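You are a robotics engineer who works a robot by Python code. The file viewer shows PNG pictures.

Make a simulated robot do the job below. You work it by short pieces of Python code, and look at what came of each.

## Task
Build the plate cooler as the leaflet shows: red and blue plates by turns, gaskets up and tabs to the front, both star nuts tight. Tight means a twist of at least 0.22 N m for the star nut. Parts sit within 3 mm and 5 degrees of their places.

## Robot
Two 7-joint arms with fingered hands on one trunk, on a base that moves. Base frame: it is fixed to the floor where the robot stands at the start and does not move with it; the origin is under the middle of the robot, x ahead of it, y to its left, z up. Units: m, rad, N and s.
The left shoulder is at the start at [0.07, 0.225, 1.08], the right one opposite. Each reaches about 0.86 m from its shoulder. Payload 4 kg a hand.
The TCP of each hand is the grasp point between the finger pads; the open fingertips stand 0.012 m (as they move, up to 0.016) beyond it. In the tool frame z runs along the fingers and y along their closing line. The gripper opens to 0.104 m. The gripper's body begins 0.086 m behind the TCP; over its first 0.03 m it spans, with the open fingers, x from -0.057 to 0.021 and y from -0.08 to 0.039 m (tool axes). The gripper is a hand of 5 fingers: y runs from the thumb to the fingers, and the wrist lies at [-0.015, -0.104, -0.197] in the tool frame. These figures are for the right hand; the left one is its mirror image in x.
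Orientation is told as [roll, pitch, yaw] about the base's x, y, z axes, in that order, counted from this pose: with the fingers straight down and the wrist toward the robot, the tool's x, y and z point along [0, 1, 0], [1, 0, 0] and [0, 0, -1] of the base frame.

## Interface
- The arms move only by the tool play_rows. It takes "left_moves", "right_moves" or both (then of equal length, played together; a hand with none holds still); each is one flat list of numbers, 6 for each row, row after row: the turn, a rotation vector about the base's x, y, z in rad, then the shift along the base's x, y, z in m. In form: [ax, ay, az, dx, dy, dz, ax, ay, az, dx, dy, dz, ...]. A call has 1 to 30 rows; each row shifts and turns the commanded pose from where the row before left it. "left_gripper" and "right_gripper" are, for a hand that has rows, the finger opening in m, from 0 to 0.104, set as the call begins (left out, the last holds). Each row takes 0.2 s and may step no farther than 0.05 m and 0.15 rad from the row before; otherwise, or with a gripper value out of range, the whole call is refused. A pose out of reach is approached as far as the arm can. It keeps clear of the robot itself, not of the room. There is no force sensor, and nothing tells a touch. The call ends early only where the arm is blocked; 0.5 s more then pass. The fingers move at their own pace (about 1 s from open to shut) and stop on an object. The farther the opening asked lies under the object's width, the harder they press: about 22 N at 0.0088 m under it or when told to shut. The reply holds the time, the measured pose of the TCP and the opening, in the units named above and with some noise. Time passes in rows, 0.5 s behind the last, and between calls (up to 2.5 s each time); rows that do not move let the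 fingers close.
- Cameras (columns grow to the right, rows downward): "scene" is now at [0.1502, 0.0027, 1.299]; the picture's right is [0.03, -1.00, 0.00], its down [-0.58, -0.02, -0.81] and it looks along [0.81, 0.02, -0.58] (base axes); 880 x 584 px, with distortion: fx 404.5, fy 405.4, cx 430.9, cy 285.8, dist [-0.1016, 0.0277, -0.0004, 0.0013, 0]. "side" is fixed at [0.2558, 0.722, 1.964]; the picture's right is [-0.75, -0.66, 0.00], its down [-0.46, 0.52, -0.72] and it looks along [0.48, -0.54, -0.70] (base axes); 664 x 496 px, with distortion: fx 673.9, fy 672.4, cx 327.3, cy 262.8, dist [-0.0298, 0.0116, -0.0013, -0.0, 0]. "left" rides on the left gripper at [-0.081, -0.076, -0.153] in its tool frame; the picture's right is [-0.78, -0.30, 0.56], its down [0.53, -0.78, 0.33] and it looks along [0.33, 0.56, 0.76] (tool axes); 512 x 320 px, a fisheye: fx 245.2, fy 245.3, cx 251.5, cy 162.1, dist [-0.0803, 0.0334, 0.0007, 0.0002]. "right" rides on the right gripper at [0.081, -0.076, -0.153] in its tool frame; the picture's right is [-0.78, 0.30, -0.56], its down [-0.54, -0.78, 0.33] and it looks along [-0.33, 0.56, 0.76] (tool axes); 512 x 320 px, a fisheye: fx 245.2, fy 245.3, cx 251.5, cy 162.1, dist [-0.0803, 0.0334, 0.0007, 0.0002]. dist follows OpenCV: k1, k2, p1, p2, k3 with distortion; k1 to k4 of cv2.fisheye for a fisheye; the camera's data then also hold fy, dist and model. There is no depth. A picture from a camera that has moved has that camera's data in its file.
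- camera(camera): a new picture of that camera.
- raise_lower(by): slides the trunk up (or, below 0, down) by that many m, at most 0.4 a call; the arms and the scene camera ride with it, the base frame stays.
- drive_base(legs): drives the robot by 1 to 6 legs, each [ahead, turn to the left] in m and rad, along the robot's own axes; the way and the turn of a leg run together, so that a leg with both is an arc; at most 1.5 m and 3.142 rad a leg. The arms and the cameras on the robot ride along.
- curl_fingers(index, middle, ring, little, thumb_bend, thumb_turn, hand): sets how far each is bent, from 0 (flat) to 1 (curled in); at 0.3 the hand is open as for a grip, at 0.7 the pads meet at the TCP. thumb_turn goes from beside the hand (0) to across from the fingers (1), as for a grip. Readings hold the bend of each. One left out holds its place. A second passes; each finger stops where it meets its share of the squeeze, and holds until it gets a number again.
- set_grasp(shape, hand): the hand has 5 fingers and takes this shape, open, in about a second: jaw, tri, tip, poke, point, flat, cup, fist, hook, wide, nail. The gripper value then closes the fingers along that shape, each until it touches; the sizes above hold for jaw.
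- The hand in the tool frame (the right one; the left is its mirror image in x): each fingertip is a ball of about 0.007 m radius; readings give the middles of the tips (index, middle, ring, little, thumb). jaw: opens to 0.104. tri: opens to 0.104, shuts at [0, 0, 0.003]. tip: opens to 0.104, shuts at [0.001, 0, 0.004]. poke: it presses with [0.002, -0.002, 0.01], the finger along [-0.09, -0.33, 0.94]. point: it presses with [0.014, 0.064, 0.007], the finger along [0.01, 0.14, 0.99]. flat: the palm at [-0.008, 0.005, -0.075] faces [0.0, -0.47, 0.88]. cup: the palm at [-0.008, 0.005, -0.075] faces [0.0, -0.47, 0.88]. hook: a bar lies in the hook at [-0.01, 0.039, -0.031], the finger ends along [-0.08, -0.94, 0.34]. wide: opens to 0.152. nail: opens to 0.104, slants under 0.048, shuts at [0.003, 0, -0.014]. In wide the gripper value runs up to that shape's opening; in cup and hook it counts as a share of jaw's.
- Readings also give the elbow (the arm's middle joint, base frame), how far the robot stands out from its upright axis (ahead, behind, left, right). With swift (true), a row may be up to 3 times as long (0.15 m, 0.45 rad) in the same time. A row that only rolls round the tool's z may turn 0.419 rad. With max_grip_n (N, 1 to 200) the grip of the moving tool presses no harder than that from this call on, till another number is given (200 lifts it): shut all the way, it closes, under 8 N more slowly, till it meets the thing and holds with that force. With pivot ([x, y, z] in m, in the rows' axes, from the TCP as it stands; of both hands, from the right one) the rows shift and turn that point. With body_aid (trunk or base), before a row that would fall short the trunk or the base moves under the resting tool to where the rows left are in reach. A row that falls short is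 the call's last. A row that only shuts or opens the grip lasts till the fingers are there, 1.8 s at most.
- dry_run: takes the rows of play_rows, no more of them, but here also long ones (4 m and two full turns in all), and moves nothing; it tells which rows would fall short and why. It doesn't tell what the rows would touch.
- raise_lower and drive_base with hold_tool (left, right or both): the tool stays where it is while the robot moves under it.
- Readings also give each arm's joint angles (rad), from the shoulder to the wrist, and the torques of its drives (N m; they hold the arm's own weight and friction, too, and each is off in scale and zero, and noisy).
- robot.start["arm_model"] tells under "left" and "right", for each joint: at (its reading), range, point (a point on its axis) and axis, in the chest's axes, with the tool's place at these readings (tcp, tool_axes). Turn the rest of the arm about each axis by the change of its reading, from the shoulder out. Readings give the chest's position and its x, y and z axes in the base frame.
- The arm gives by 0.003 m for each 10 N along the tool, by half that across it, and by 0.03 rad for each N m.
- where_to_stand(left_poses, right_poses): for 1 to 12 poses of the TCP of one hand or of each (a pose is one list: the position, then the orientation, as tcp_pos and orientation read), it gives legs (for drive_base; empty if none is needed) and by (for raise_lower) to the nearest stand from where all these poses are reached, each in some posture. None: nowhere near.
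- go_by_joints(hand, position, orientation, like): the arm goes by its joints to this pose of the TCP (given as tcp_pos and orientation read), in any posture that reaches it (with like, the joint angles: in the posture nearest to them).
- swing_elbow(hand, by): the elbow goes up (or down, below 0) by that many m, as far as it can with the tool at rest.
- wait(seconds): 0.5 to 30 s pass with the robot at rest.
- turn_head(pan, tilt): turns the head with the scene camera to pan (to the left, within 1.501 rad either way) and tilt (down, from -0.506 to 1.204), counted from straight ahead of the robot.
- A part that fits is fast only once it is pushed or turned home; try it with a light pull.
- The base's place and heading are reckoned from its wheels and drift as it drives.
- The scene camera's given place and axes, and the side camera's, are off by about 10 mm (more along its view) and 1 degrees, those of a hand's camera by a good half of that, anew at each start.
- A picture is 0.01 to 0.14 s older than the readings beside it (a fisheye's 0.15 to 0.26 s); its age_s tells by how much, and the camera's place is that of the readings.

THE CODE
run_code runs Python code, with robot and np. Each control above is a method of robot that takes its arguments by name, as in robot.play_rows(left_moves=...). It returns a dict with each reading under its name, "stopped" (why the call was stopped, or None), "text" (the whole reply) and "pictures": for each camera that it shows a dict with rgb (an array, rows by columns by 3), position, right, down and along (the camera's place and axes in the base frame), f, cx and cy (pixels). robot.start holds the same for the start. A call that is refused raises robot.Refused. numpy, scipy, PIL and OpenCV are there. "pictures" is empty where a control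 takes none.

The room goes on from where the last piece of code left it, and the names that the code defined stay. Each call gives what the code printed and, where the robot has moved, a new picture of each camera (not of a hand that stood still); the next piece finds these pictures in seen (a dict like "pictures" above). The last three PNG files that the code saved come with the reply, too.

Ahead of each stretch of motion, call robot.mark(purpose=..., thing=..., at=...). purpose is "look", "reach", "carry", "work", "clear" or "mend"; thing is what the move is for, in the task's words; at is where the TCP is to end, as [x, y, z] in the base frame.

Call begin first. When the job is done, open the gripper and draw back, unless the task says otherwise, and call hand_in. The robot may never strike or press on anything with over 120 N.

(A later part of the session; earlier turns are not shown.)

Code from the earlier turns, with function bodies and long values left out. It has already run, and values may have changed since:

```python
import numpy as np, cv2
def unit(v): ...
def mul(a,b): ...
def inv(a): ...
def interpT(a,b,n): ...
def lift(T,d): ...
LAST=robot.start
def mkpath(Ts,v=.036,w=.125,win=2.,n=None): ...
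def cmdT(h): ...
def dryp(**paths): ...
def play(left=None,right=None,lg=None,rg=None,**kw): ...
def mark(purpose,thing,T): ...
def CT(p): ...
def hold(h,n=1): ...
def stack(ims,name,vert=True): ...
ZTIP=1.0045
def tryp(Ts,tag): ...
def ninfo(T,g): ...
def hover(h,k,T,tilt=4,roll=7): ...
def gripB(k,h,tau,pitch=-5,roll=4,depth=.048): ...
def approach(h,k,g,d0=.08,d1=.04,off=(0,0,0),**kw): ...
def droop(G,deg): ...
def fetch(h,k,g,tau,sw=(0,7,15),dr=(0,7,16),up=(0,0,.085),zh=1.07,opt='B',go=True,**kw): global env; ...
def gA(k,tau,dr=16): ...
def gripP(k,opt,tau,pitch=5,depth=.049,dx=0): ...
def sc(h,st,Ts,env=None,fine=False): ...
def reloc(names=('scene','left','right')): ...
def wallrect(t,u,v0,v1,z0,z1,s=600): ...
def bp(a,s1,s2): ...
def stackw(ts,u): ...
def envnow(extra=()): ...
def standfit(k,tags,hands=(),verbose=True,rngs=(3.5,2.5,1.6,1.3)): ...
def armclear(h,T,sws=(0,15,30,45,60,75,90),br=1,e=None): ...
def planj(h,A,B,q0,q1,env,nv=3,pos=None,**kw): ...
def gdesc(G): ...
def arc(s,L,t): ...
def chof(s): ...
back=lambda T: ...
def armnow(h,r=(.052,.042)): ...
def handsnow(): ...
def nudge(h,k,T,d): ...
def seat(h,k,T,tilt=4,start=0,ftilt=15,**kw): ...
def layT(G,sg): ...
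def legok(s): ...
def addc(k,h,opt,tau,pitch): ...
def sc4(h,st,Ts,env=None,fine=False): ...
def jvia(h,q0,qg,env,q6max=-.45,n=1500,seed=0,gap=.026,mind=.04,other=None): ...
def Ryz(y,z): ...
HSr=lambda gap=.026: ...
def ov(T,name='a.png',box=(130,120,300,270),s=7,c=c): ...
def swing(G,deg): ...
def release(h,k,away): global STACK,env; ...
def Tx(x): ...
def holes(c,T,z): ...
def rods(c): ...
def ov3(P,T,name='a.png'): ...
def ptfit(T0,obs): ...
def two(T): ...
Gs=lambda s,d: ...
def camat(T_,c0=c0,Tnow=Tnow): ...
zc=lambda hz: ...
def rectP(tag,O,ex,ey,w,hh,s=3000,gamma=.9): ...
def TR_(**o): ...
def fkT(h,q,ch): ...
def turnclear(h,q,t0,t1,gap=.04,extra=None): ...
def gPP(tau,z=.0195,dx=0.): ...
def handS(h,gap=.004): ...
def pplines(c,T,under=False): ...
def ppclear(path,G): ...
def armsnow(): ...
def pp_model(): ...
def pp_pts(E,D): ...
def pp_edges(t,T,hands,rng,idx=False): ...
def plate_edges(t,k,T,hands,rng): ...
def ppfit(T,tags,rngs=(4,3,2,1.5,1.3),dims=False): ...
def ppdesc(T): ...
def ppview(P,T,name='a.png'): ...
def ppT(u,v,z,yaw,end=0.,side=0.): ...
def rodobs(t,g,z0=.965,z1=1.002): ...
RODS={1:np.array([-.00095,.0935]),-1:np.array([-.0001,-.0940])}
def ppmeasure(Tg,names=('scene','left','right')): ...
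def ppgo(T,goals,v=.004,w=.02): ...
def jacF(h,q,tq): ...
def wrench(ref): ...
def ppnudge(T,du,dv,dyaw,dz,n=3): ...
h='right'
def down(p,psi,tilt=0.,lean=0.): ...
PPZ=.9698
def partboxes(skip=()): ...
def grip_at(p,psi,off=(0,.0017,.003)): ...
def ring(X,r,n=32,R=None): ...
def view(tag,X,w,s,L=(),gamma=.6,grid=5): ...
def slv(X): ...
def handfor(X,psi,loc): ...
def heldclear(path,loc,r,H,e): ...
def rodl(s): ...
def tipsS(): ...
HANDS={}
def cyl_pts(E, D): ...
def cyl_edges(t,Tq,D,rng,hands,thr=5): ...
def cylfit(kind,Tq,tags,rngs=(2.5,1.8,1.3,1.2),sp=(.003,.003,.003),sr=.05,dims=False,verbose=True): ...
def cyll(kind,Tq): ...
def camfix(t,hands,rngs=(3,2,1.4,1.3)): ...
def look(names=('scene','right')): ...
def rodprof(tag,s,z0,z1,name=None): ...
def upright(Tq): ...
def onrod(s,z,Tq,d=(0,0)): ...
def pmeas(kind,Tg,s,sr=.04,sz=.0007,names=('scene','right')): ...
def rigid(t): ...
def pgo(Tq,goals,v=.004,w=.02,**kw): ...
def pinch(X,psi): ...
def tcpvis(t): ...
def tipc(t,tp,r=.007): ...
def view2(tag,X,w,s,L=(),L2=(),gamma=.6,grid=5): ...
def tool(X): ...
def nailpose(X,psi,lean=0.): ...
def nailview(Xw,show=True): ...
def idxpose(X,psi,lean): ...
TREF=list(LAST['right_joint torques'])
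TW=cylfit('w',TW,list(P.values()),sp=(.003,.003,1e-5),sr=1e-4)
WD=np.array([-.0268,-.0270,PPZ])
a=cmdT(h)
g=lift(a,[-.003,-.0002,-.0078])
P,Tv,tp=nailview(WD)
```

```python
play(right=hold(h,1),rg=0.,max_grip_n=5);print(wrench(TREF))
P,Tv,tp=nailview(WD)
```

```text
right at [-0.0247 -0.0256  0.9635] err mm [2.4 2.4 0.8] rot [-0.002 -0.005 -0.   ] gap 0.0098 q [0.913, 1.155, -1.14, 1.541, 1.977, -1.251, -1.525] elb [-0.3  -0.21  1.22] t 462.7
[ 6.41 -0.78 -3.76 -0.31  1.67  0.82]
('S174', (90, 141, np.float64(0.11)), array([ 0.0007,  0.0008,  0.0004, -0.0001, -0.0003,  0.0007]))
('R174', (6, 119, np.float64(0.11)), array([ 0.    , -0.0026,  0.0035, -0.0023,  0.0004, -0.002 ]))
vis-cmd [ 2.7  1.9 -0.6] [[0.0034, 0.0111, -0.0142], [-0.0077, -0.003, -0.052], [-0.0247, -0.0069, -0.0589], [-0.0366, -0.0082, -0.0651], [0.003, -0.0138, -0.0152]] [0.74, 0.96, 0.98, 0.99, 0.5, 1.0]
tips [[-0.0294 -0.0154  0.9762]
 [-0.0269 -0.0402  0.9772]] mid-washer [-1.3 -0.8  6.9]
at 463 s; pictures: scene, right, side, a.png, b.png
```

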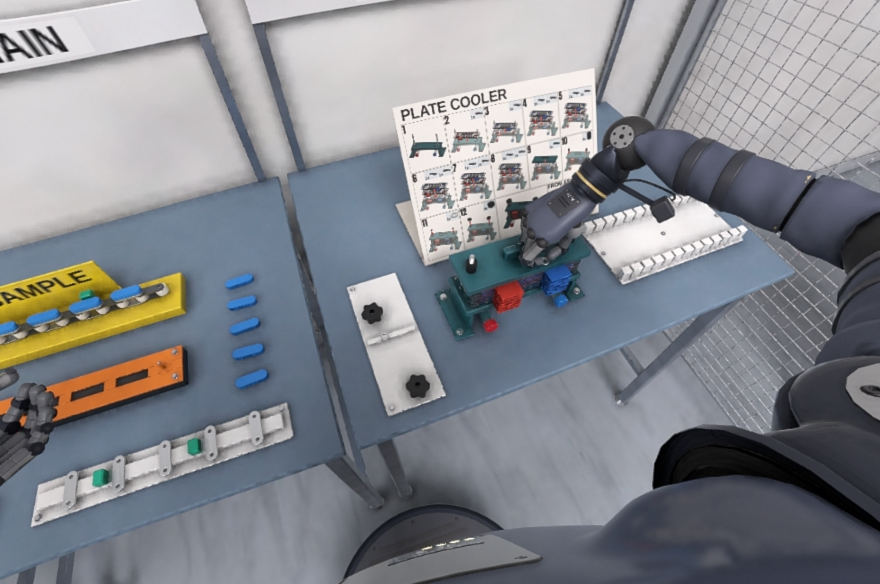

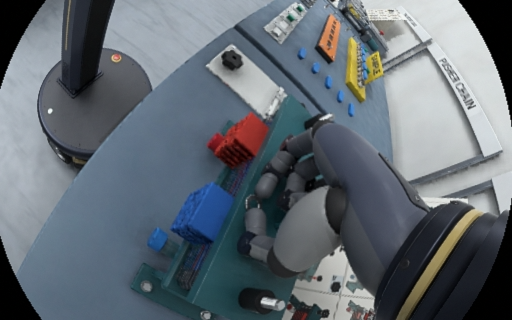

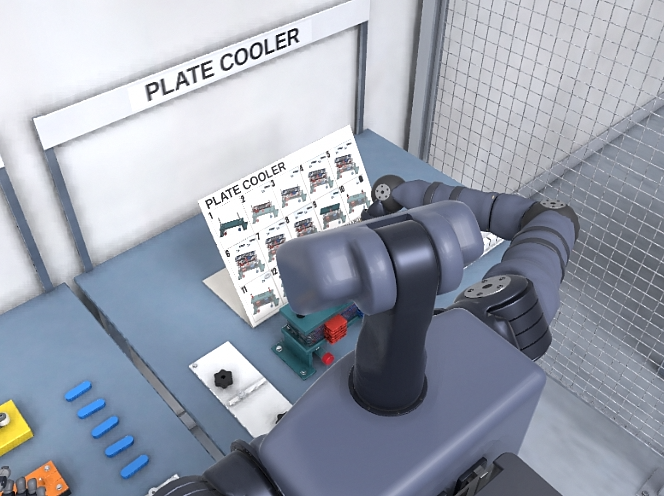

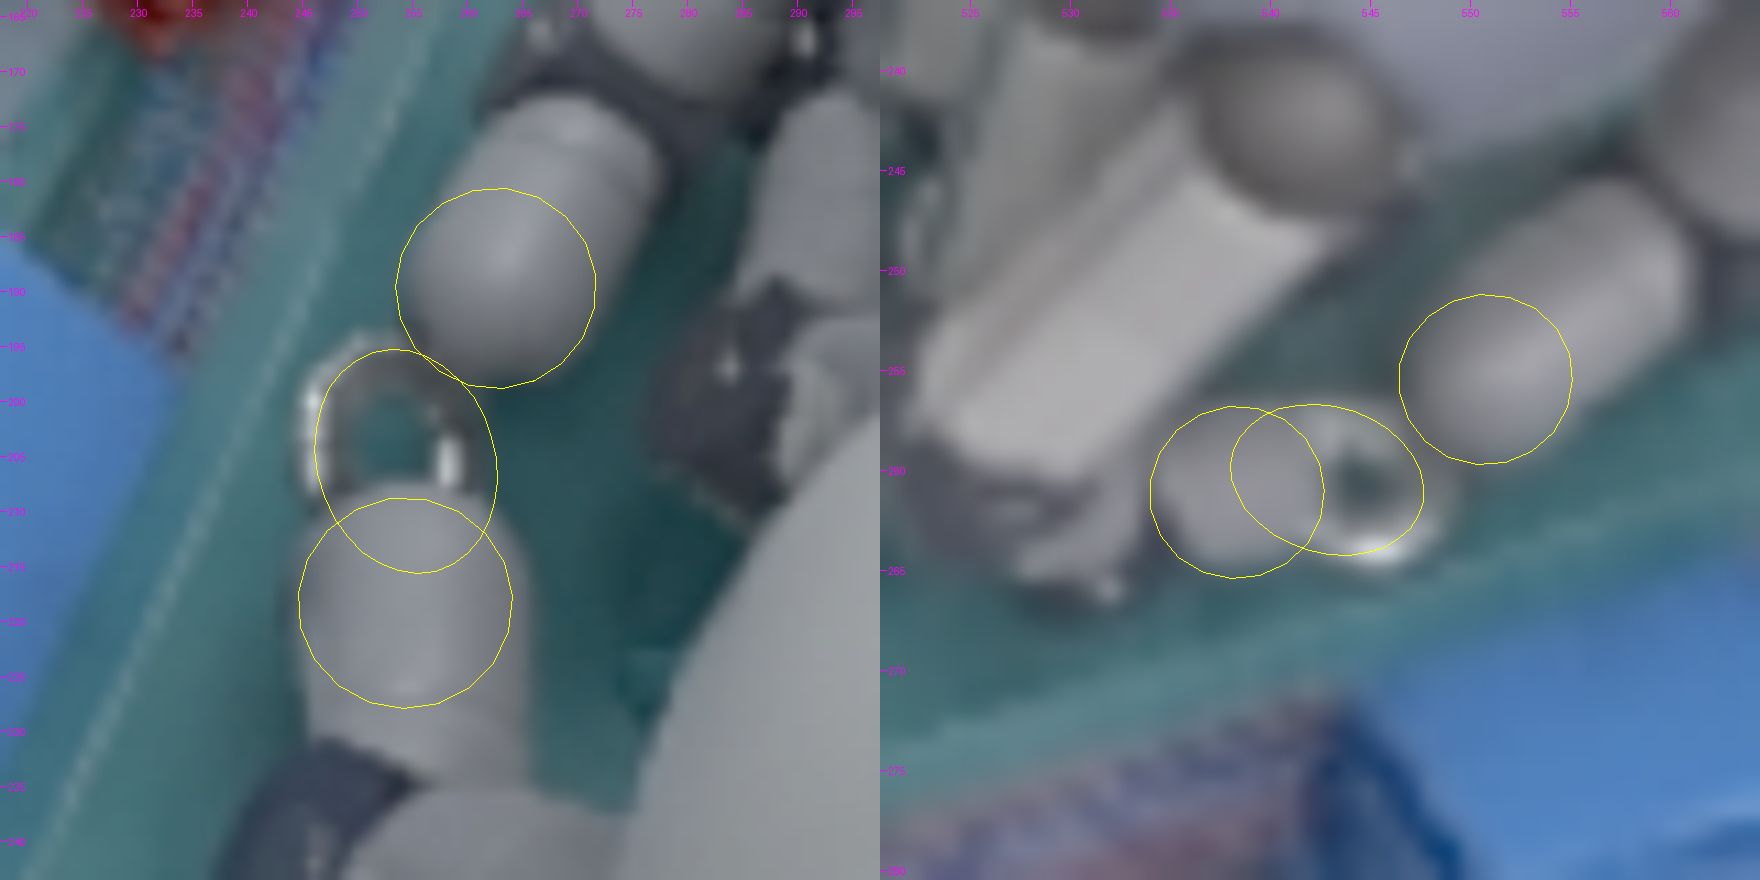

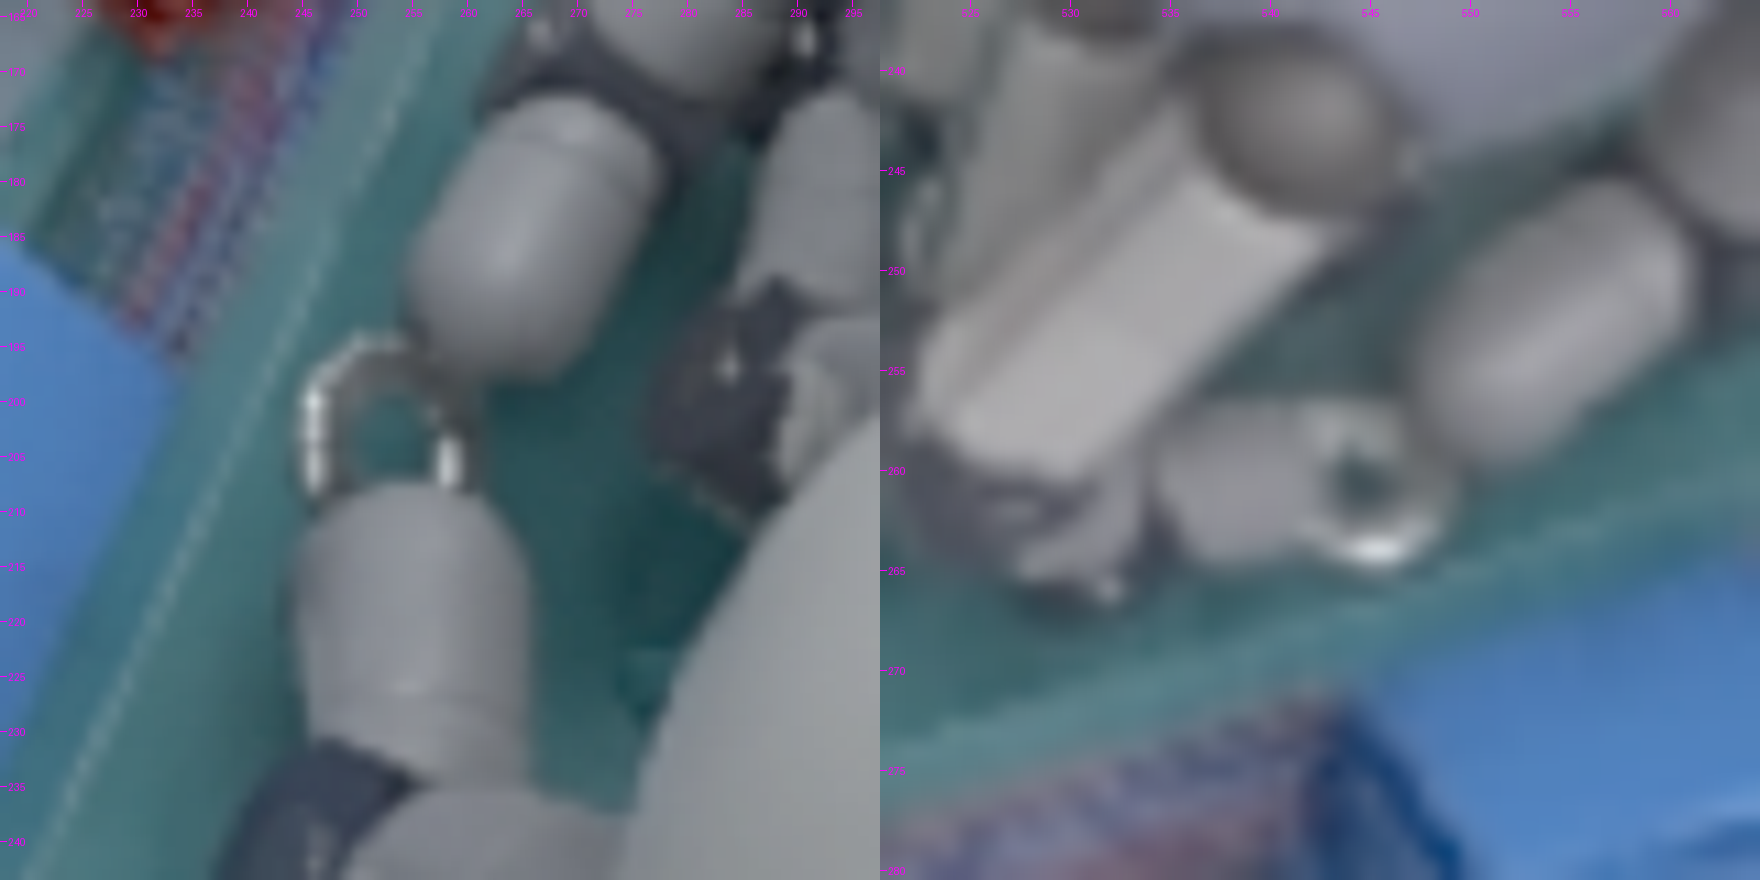

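```python
a=cmdT(h);mark('mend','washer',nailpose([*RODS[-1],1.005],95,0))
play(right=[a,lift(a,[0,0,.007]),lift(a,[0,0,.014])])
Xw=np.array([-.028,-.028,PPZ+.012])
P,Tv,tp=nailview(Xw)
```

```text
right at [-0.0254 -0.0265  0.9758] err mm [ 1.7  1.5 -0.9] rot [-0.004 -0.003 -0.   ] gap 0.0091 q [0.927, 1.169, -1.131, 1.564, 1.977, -1.271, -1.499] elb [-0.3  -0.21  1.23] t 463.5
('S175', (88, 142, np.float64(0.1)), array([ 0.0009,  0.0011,  0.0006,  0.    , -0.0005,  0.0008]))
('R175', (6, 125, np.float64(0.17)), array([ 0.0022, -0.0023, -0.0018, -0.001 , -0.0013, -0.0049]))
vis-cmd [ 1.4  1.1 -4.4] [[0.0031, 0.011, -0.0133], [-0.0082, -0.0023, -0.0567], [-0.0251, -0.0044, -0.0636], [-0.0372, -0.0068, -0.0699], [0.003, -0.0138, -0.0152]] [0.74, 1.0, 1.0, 1.0, 0.5, 1.0]
tips [[-0.0303 -0.0162  0.9854]
 [-0.0282 -0.0409  0.9874]] mid-washer [-1.3 -0.5  4.6]
at 464 s; pictures: scene, right, side, a.png, b.png
```

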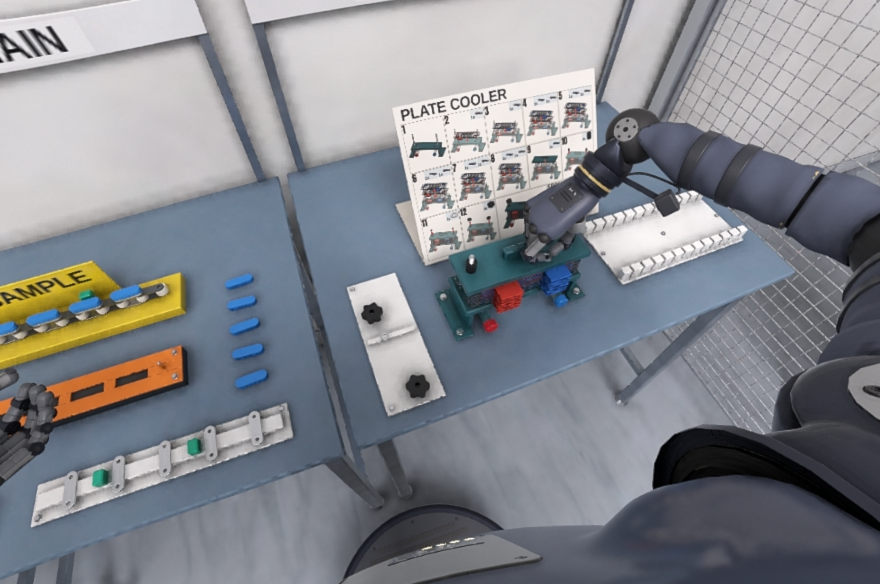

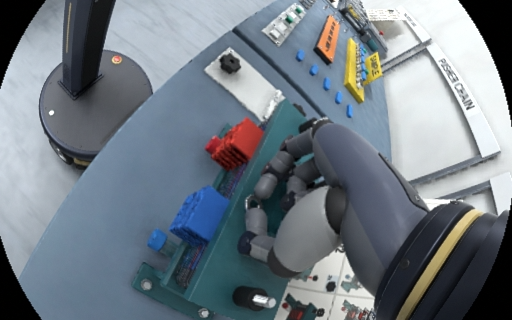

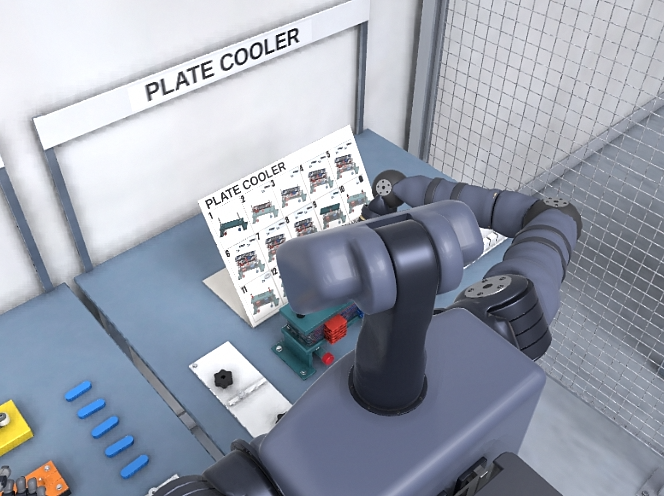

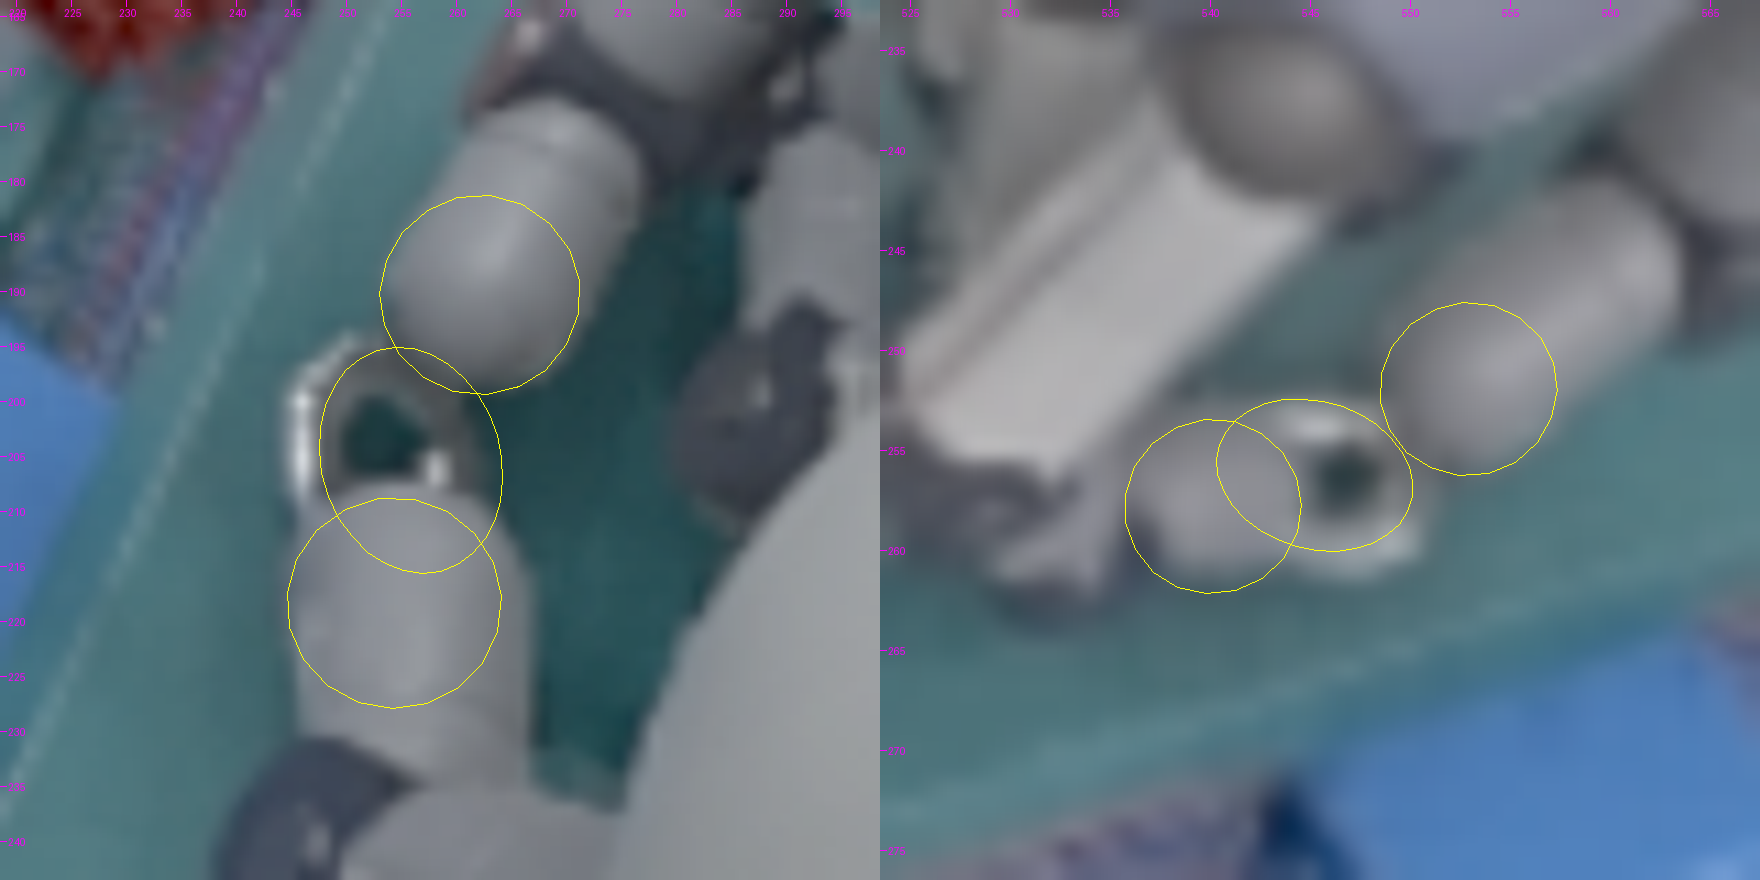

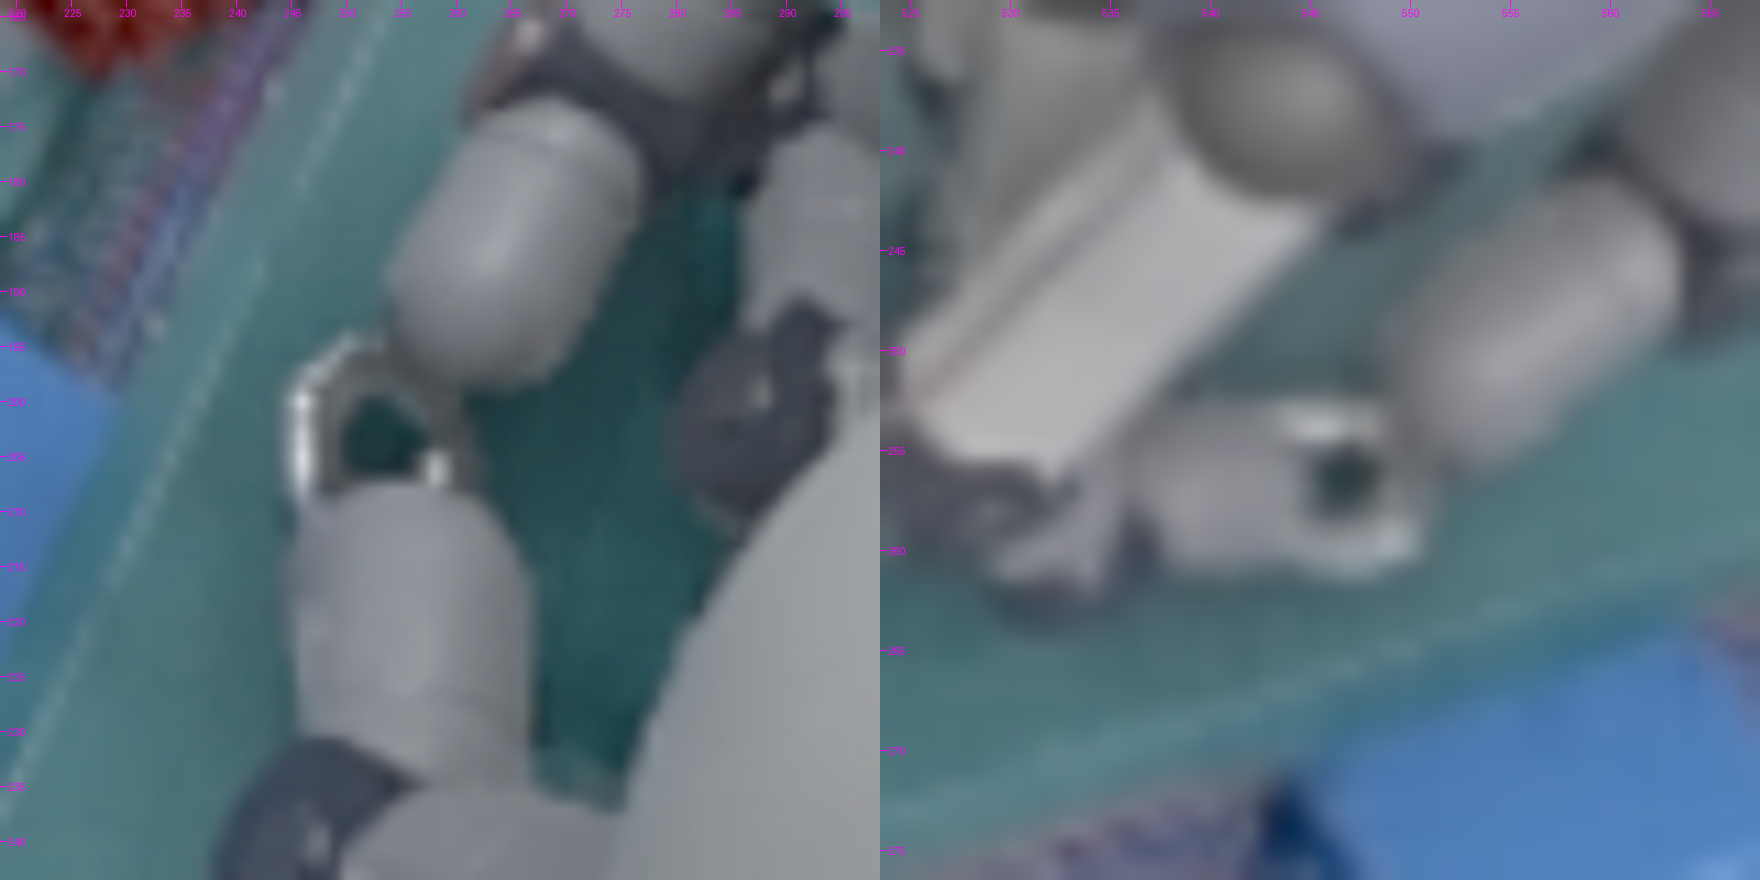

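```python
T174=tcpvis('R174');Tw=cylfit('w',(np.array([-.028,-.028,PPZ]),np.eye(3)),['R174','S174'],sp=(.002,.002,1e-5),sr=1e-4)
WL=mul(inv(T174),Tw);print(WL[0])
a=cmdT(h);E_=np.array([.002,.001,-.0018]);tgt=np.array([*RODS[-1],ZTIP+.0045]);hv=(tgt-a[1]@WL[0]-E_,a[1])
path=mkpath([a,(np.array([a[0][0]+.004,a[0][1],hv[0][2]+.004]),a[1]),lift(hv,[0,.008,.006]),hv],v=[.014,.018,.005],win=1.5)
print(len(path),dryp(right=path))
mark('mend','washer',lift(hv,[0,0,-.012]))
play(right=path)
def wview(s,z=None):
    P=look();t=P['right'];Tv=tcpvis(t);Tg=mul(Tv,WL);print('by hand',(Tg[0]*1e3).round(2),'vis-cmd',((Tv[0]-cmdT(h)[0])*1e3).round(1),LAST['right_fingertips'][0],LAST['right_fingertips'][4])
    for t_ in P.values(): HANDS[t_]=[np.c_[np.array(LAST['right_fingertips'])[[0,4]]@Tv[1].T+Tv[0],[.007,.0085]]]
    Tq=cylfit('w',Tg,list(P.values()),rngs=(1.8,1.3,1.2),sp=(.0015,.0015,.001),sr=.05)
    print('off the rod mm',((Tq[0][:2]-RODS[s])*1e3).round(2),'over tip %.1f'%((Tq[0][2]-ZTIP)*1e3))
    L=cyll('w',Tq)[:2]+[ring([*RODS[s],ZTIP],.0035),ring([*RODS[s],PPZ+.02],.0085)]
    stack([view(t,Tq[0],22,18,L,.7),view(P['scene'],Tq[0],14,28,L,.7)],'a.png',False);stack([view(t,Tq[0],22,18,[],.7),view(P['scene'],Tq[0],14,28,[],.7)],'b.png',False);return Tq,P
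Tq,P=wview(-1)
```

```text
fit [-28.16 -27.06 969.8 ] tilt [0. 0.] [('R174', 48, np.float64(0.21)), ('S174', 25, np.float64(0.51))] 
[ 0.0035 -0.0006 -0.0078]
11 every row is in reach
right at [ 0.0026 -0.0944  1.001 ] err mm [ 1.1 -0.4 -2.1] rot [-0.004 -0.    -0.001] gap 0.0091 q [0.997, 1.127, -1.072, 1.295, 1.998, -1.473, -1.651] elb [-0.29 -0.2   1.23] t 465.9
('S176', (84, 178, np.float64(0.1)), array([ 0.0006,  0.001 ,  0.0004, -0.0001, -0.0001,  0.0008]))
('R176', (10, 140, np.float64(0.11)), array([ 0.0017, -0.0006,  0.002 , -0.0019,  0.0013, -0.0011]))
by hand [   0.11  -93.21 1007.15] vis-cmd [ 2.2  1.8 -3.6] [0.0031, 0.011, -0.0133] [0.003, -0.0138, -0.0152]
fit [  -1.63  -94.32 1009.45] tilt [-0.8 19.7] [('S176', 29, np.float64(0.23)), ('R176', 49, np.float64(0.29))] 
off the rod mm [-1.53 -0.32] over tip 4.9
at 466 s; pictures: scene, right, side, a.png, b.png
```

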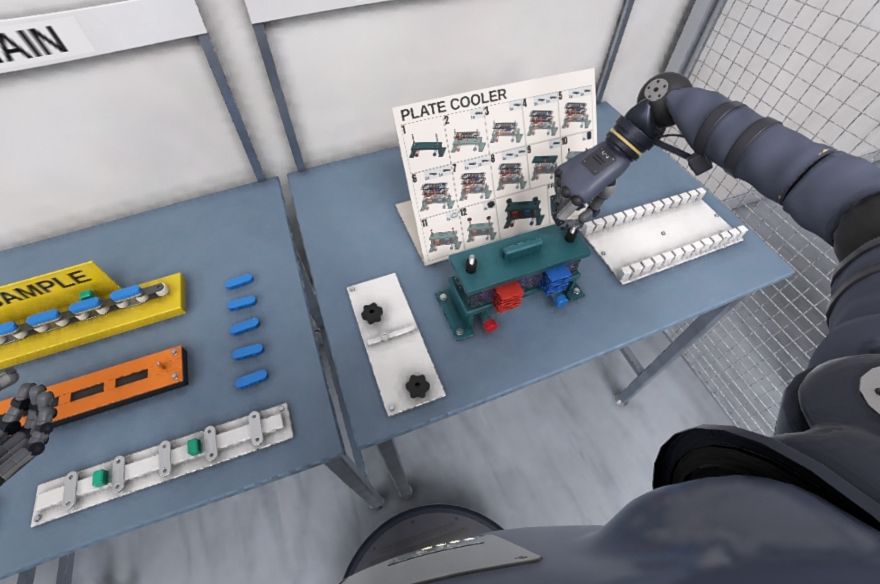

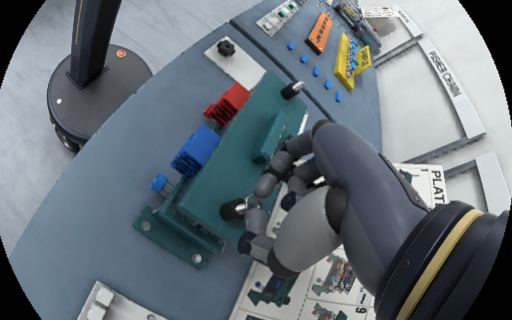

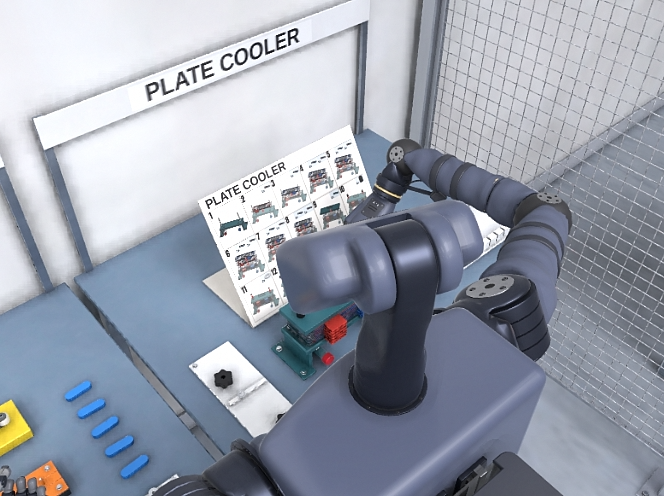

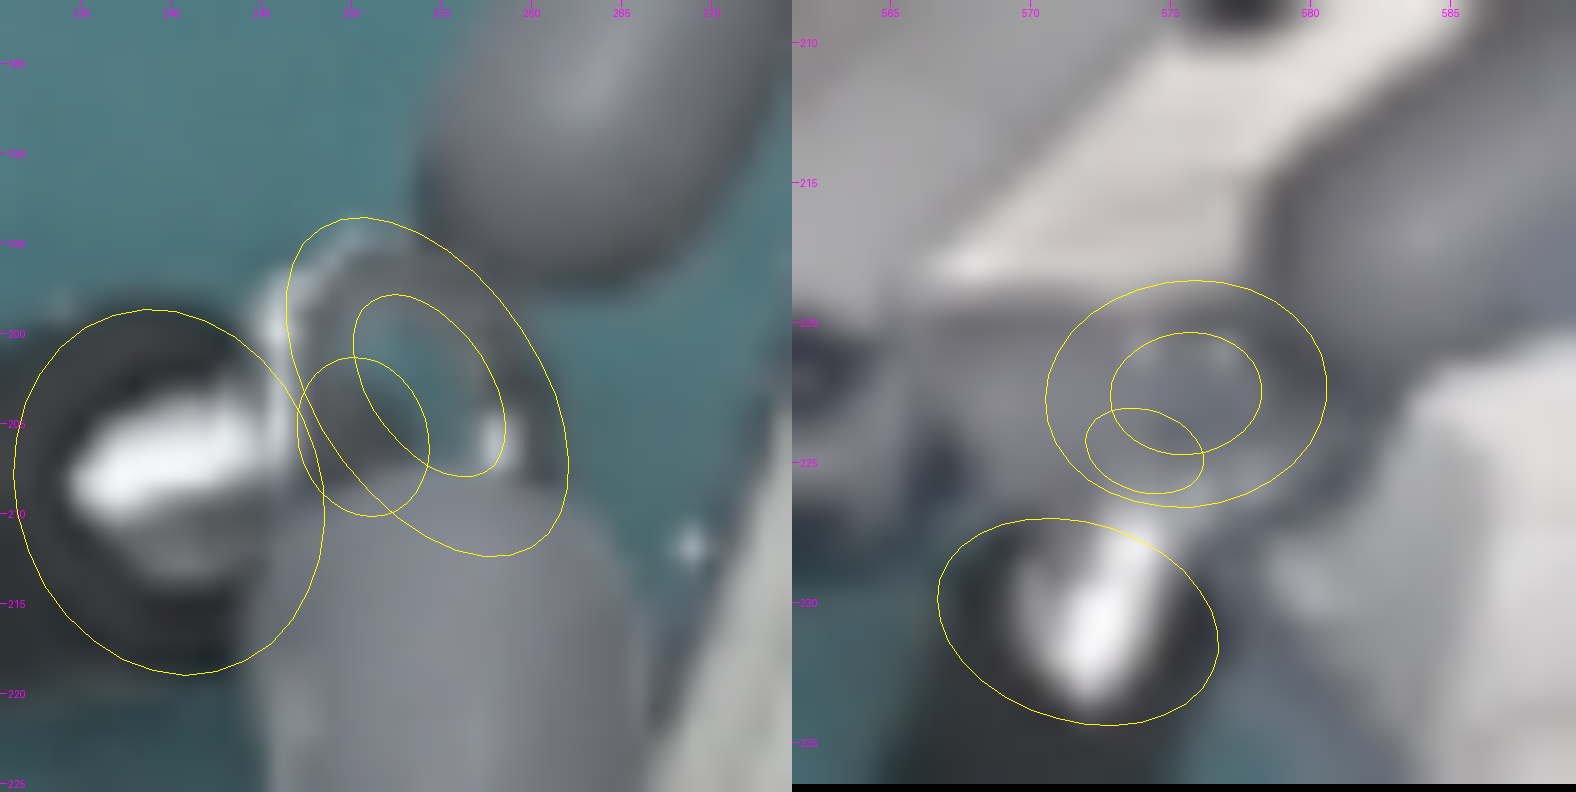

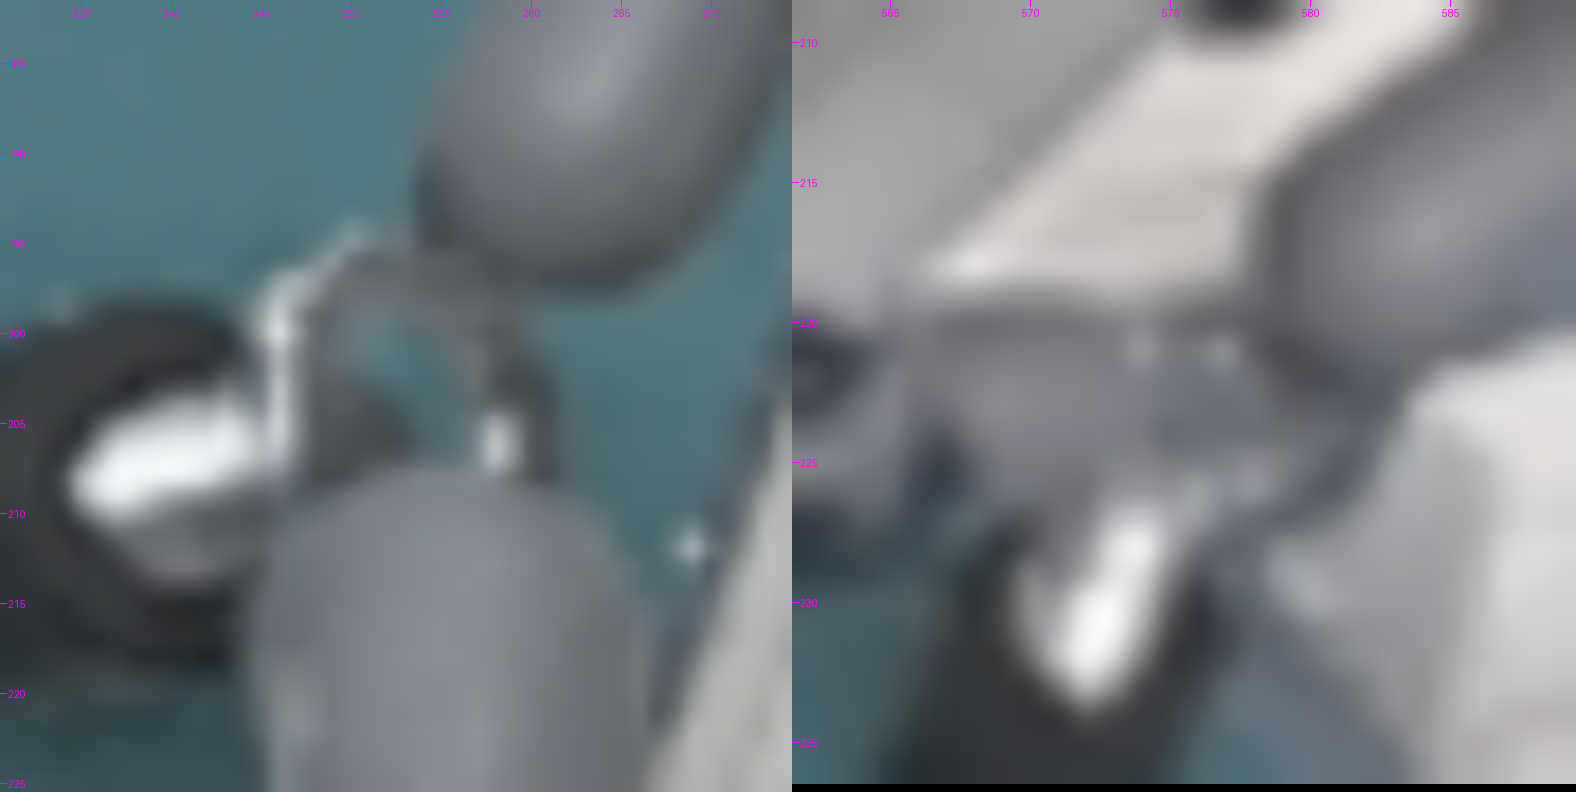

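```python
def wview(s,zexp):
    P=look();t=P['right'];Tv=tcpvis(t);Tg=mul(Tv,WL);c=CT(t);d=unit(Tg[0]-c['position']);Tg=(Tg[0]+d*(zexp-Tg[0][2])/d[2],Tg[1])
    print('by hand at expected z',((Tg[0][:2]-RODS[s])*1e3).round(2),'vis-cmd',((Tv[0]-cmdT(h)[0])*1e3).round(1),LAST['right_fingertips'][0],LAST['right_fingertips'][4])
    for t_ in P.values(): HANDS[t_]=[np.c_[np.array(LAST['right_fingertips'])[[0,4]]@Tv[1].T+Tv[0],[.007,.0085]]]
    Tq=cylfit('w',Tg,list(P.values()),rngs=(1.5,1.2),sp=(.001,.001,.0007),sr=.003)
    print('off the rod mm',((Tq[0][:2]-RODS[s])*1e3).round(2),'over tip %.1f'%((Tq[0][2]-ZTIP)*1e3))
    L=cyll('w',Tg)[:2]+[ring([*RODS[s],ZTIP],.0035),ring([*RODS[s],PPZ+.02],.0085)]
    stack([view(t,Tq[0],22,18,L,.7),view(P['scene'],Tq[0],14,28,L,.7)],'a.png',False);stack([view(t,Tq[0],22,18,[],.7),view(P['scene'],Tq[0],14,28,[],.7)],'b.png',False);return Tq,P
a=cmdT(h)
play(right=mkpath([a,lift(a,[.0011,.0003,-.0015]),lift(a,[.0011,.0003,-.004])],v=[.002,.0025],win=1))
Tq,P=wview(-1,1.0050)
```

```text
right at [ 0.0052 -0.0935  0.9965] err mm [ 2.6  0.3 -2.6] rot [-0.004 -0.    -0.001] gap 0.0092 q [0.991, 1.122, -1.072, 1.292, 1.995, -1.466, -1.655] elb [-0.29 -0.2   1.23] t 466.8
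('S177', (84, 178, np.float64(0.1)), array([ 0.0008,  0.0006,  0.0005, -0.0004, -0.0003,  0.0006]))
('R177', (12, 141, np.float64(0.09)), array([-0.0012,  0.0002,  0.0004,  0.0008,  0.0005,  0.0002]))
by hand at expected z [1.1  1.25] vis-cmd [ 1.9  1.7 -1.5] [0.0029, 0.0101, -0.0138] [0.0033, -0.0153, -0.0135]
fit [   0.42  -94.05 1005.81] tilt [0.4 0.4] [('S177', 22, np.float64(0.22)), ('R177', 49, np.float64(0.51))] 
off the rod mm [ 0.52 -0.05] over tip 1.3
at 467 s; pictures: scene, right, side, a.png, b.png
```

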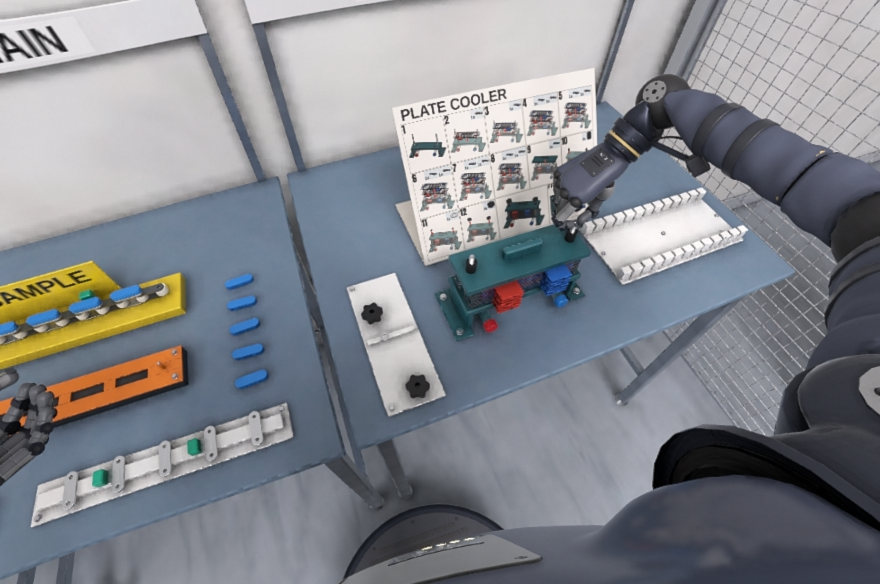

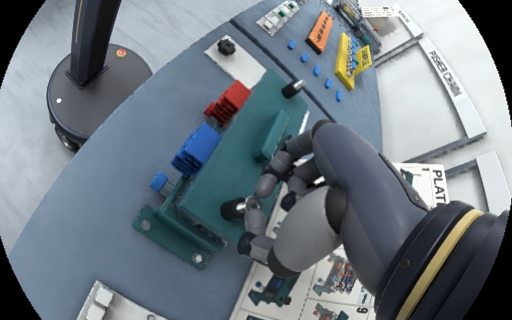

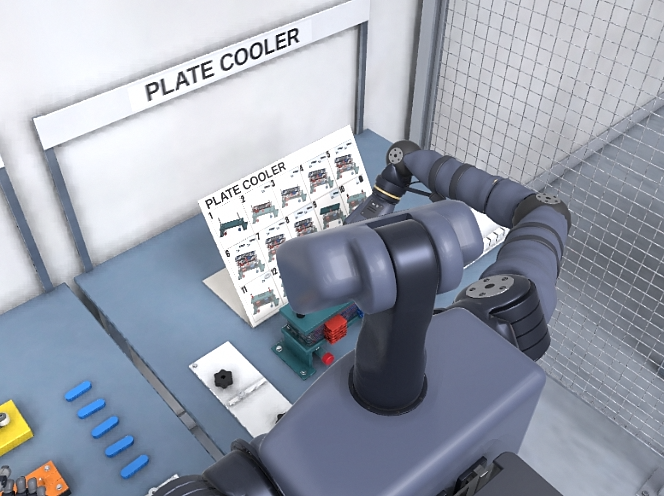

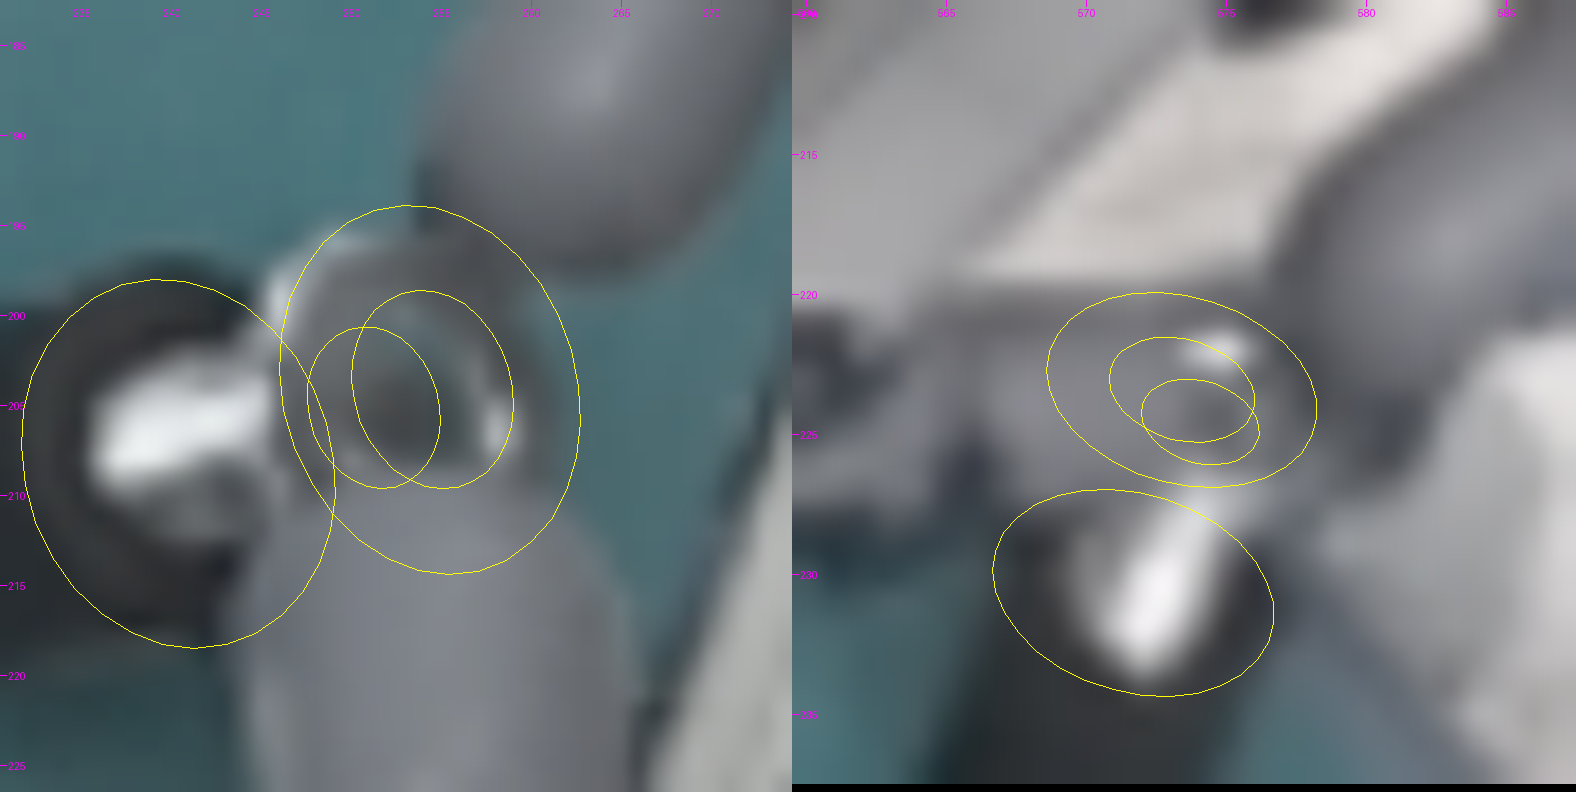

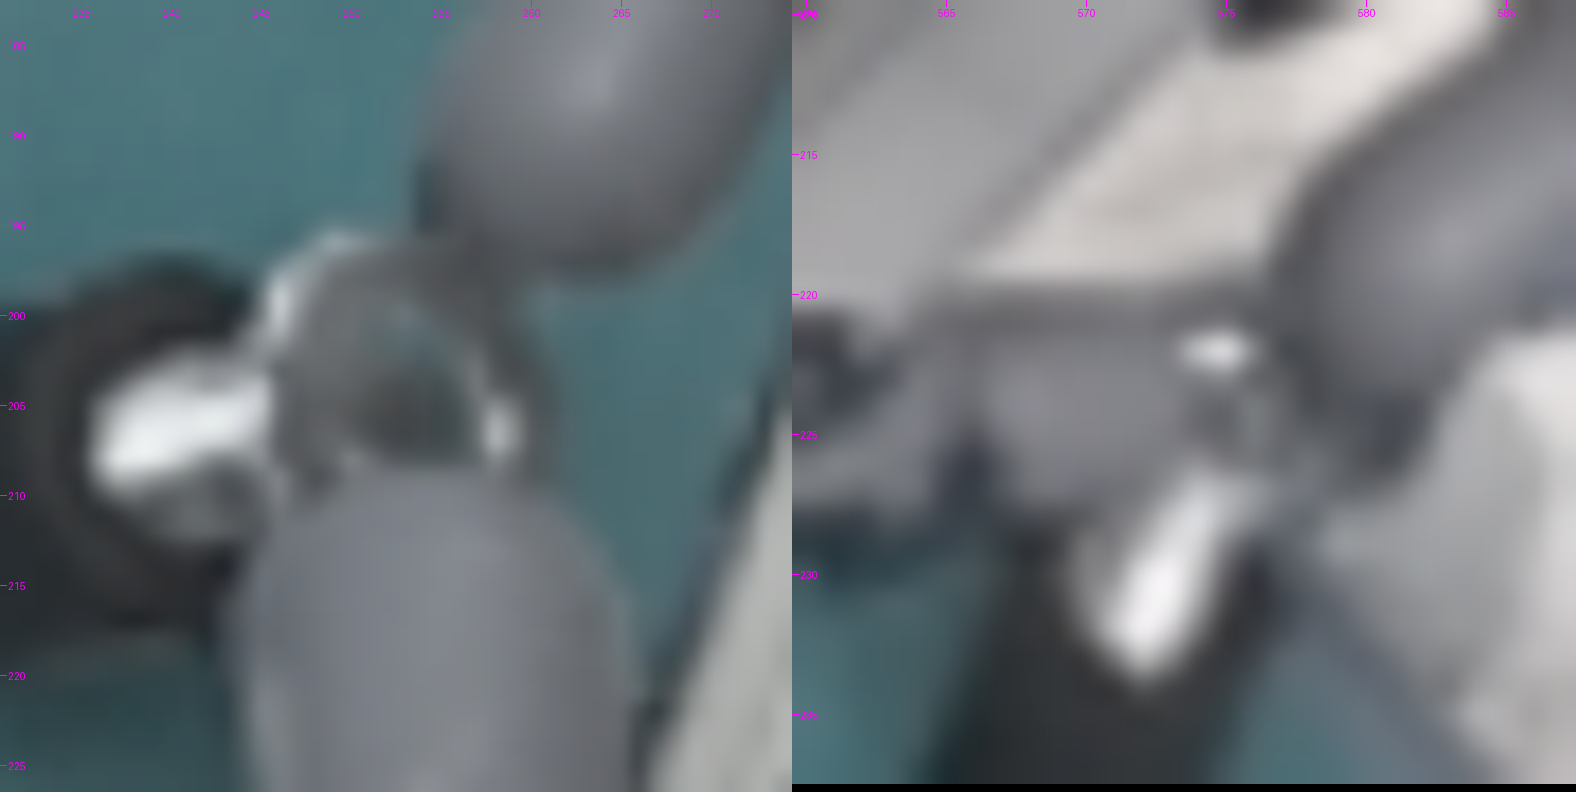

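```python
a=cmdT(h)
play(right=mkpath([a,lift(a,[-.0002,0,-.001]),lift(a,[-.0002,0,-.0058])],v=[.001,.0022],win=1))
Tq,P=wview(-1,1.0)
```

```text
right at [ 0.0044 -0.0934  0.9909] err mm [ 2.   0.4 -2.4] rot [-0.004 -0.    -0.001] gap 0.0092 q [1.018, 1.124, -1.126, 1.285, 2.016, -1.443, -1.67] elb [-0.29 -0.2   1.23] t 468.3
('S178', (86, 177, np.float64(0.09)), array([ 0.0003, -0.0001,  0.0004, -0.0005, -0.    , -0.    ]))
('R178', (12, 141, np.float64(0.11)), array([-0.0015, -0.0031, -0.0005, -0.0014,  0.0004, -0.0018]))
by hand at expected z [-0.74 -0.06] vis-cmd [ 1.9  2.2 -3.7] [0.0029, 0.0101, -0.0138] [0.0033, -0.0153, -0.0135]
fit [ -0.4  -93.58 999.41] tilt [0.2 0.2] [('S178', 25, np.float64(0.36)), ('R178', 44, np.float64(0.41))] 
off the rod mm [-0.3   0.42] over tip -5.1
at 468 s; pictures: scene, right, side, a.png, b.png
```

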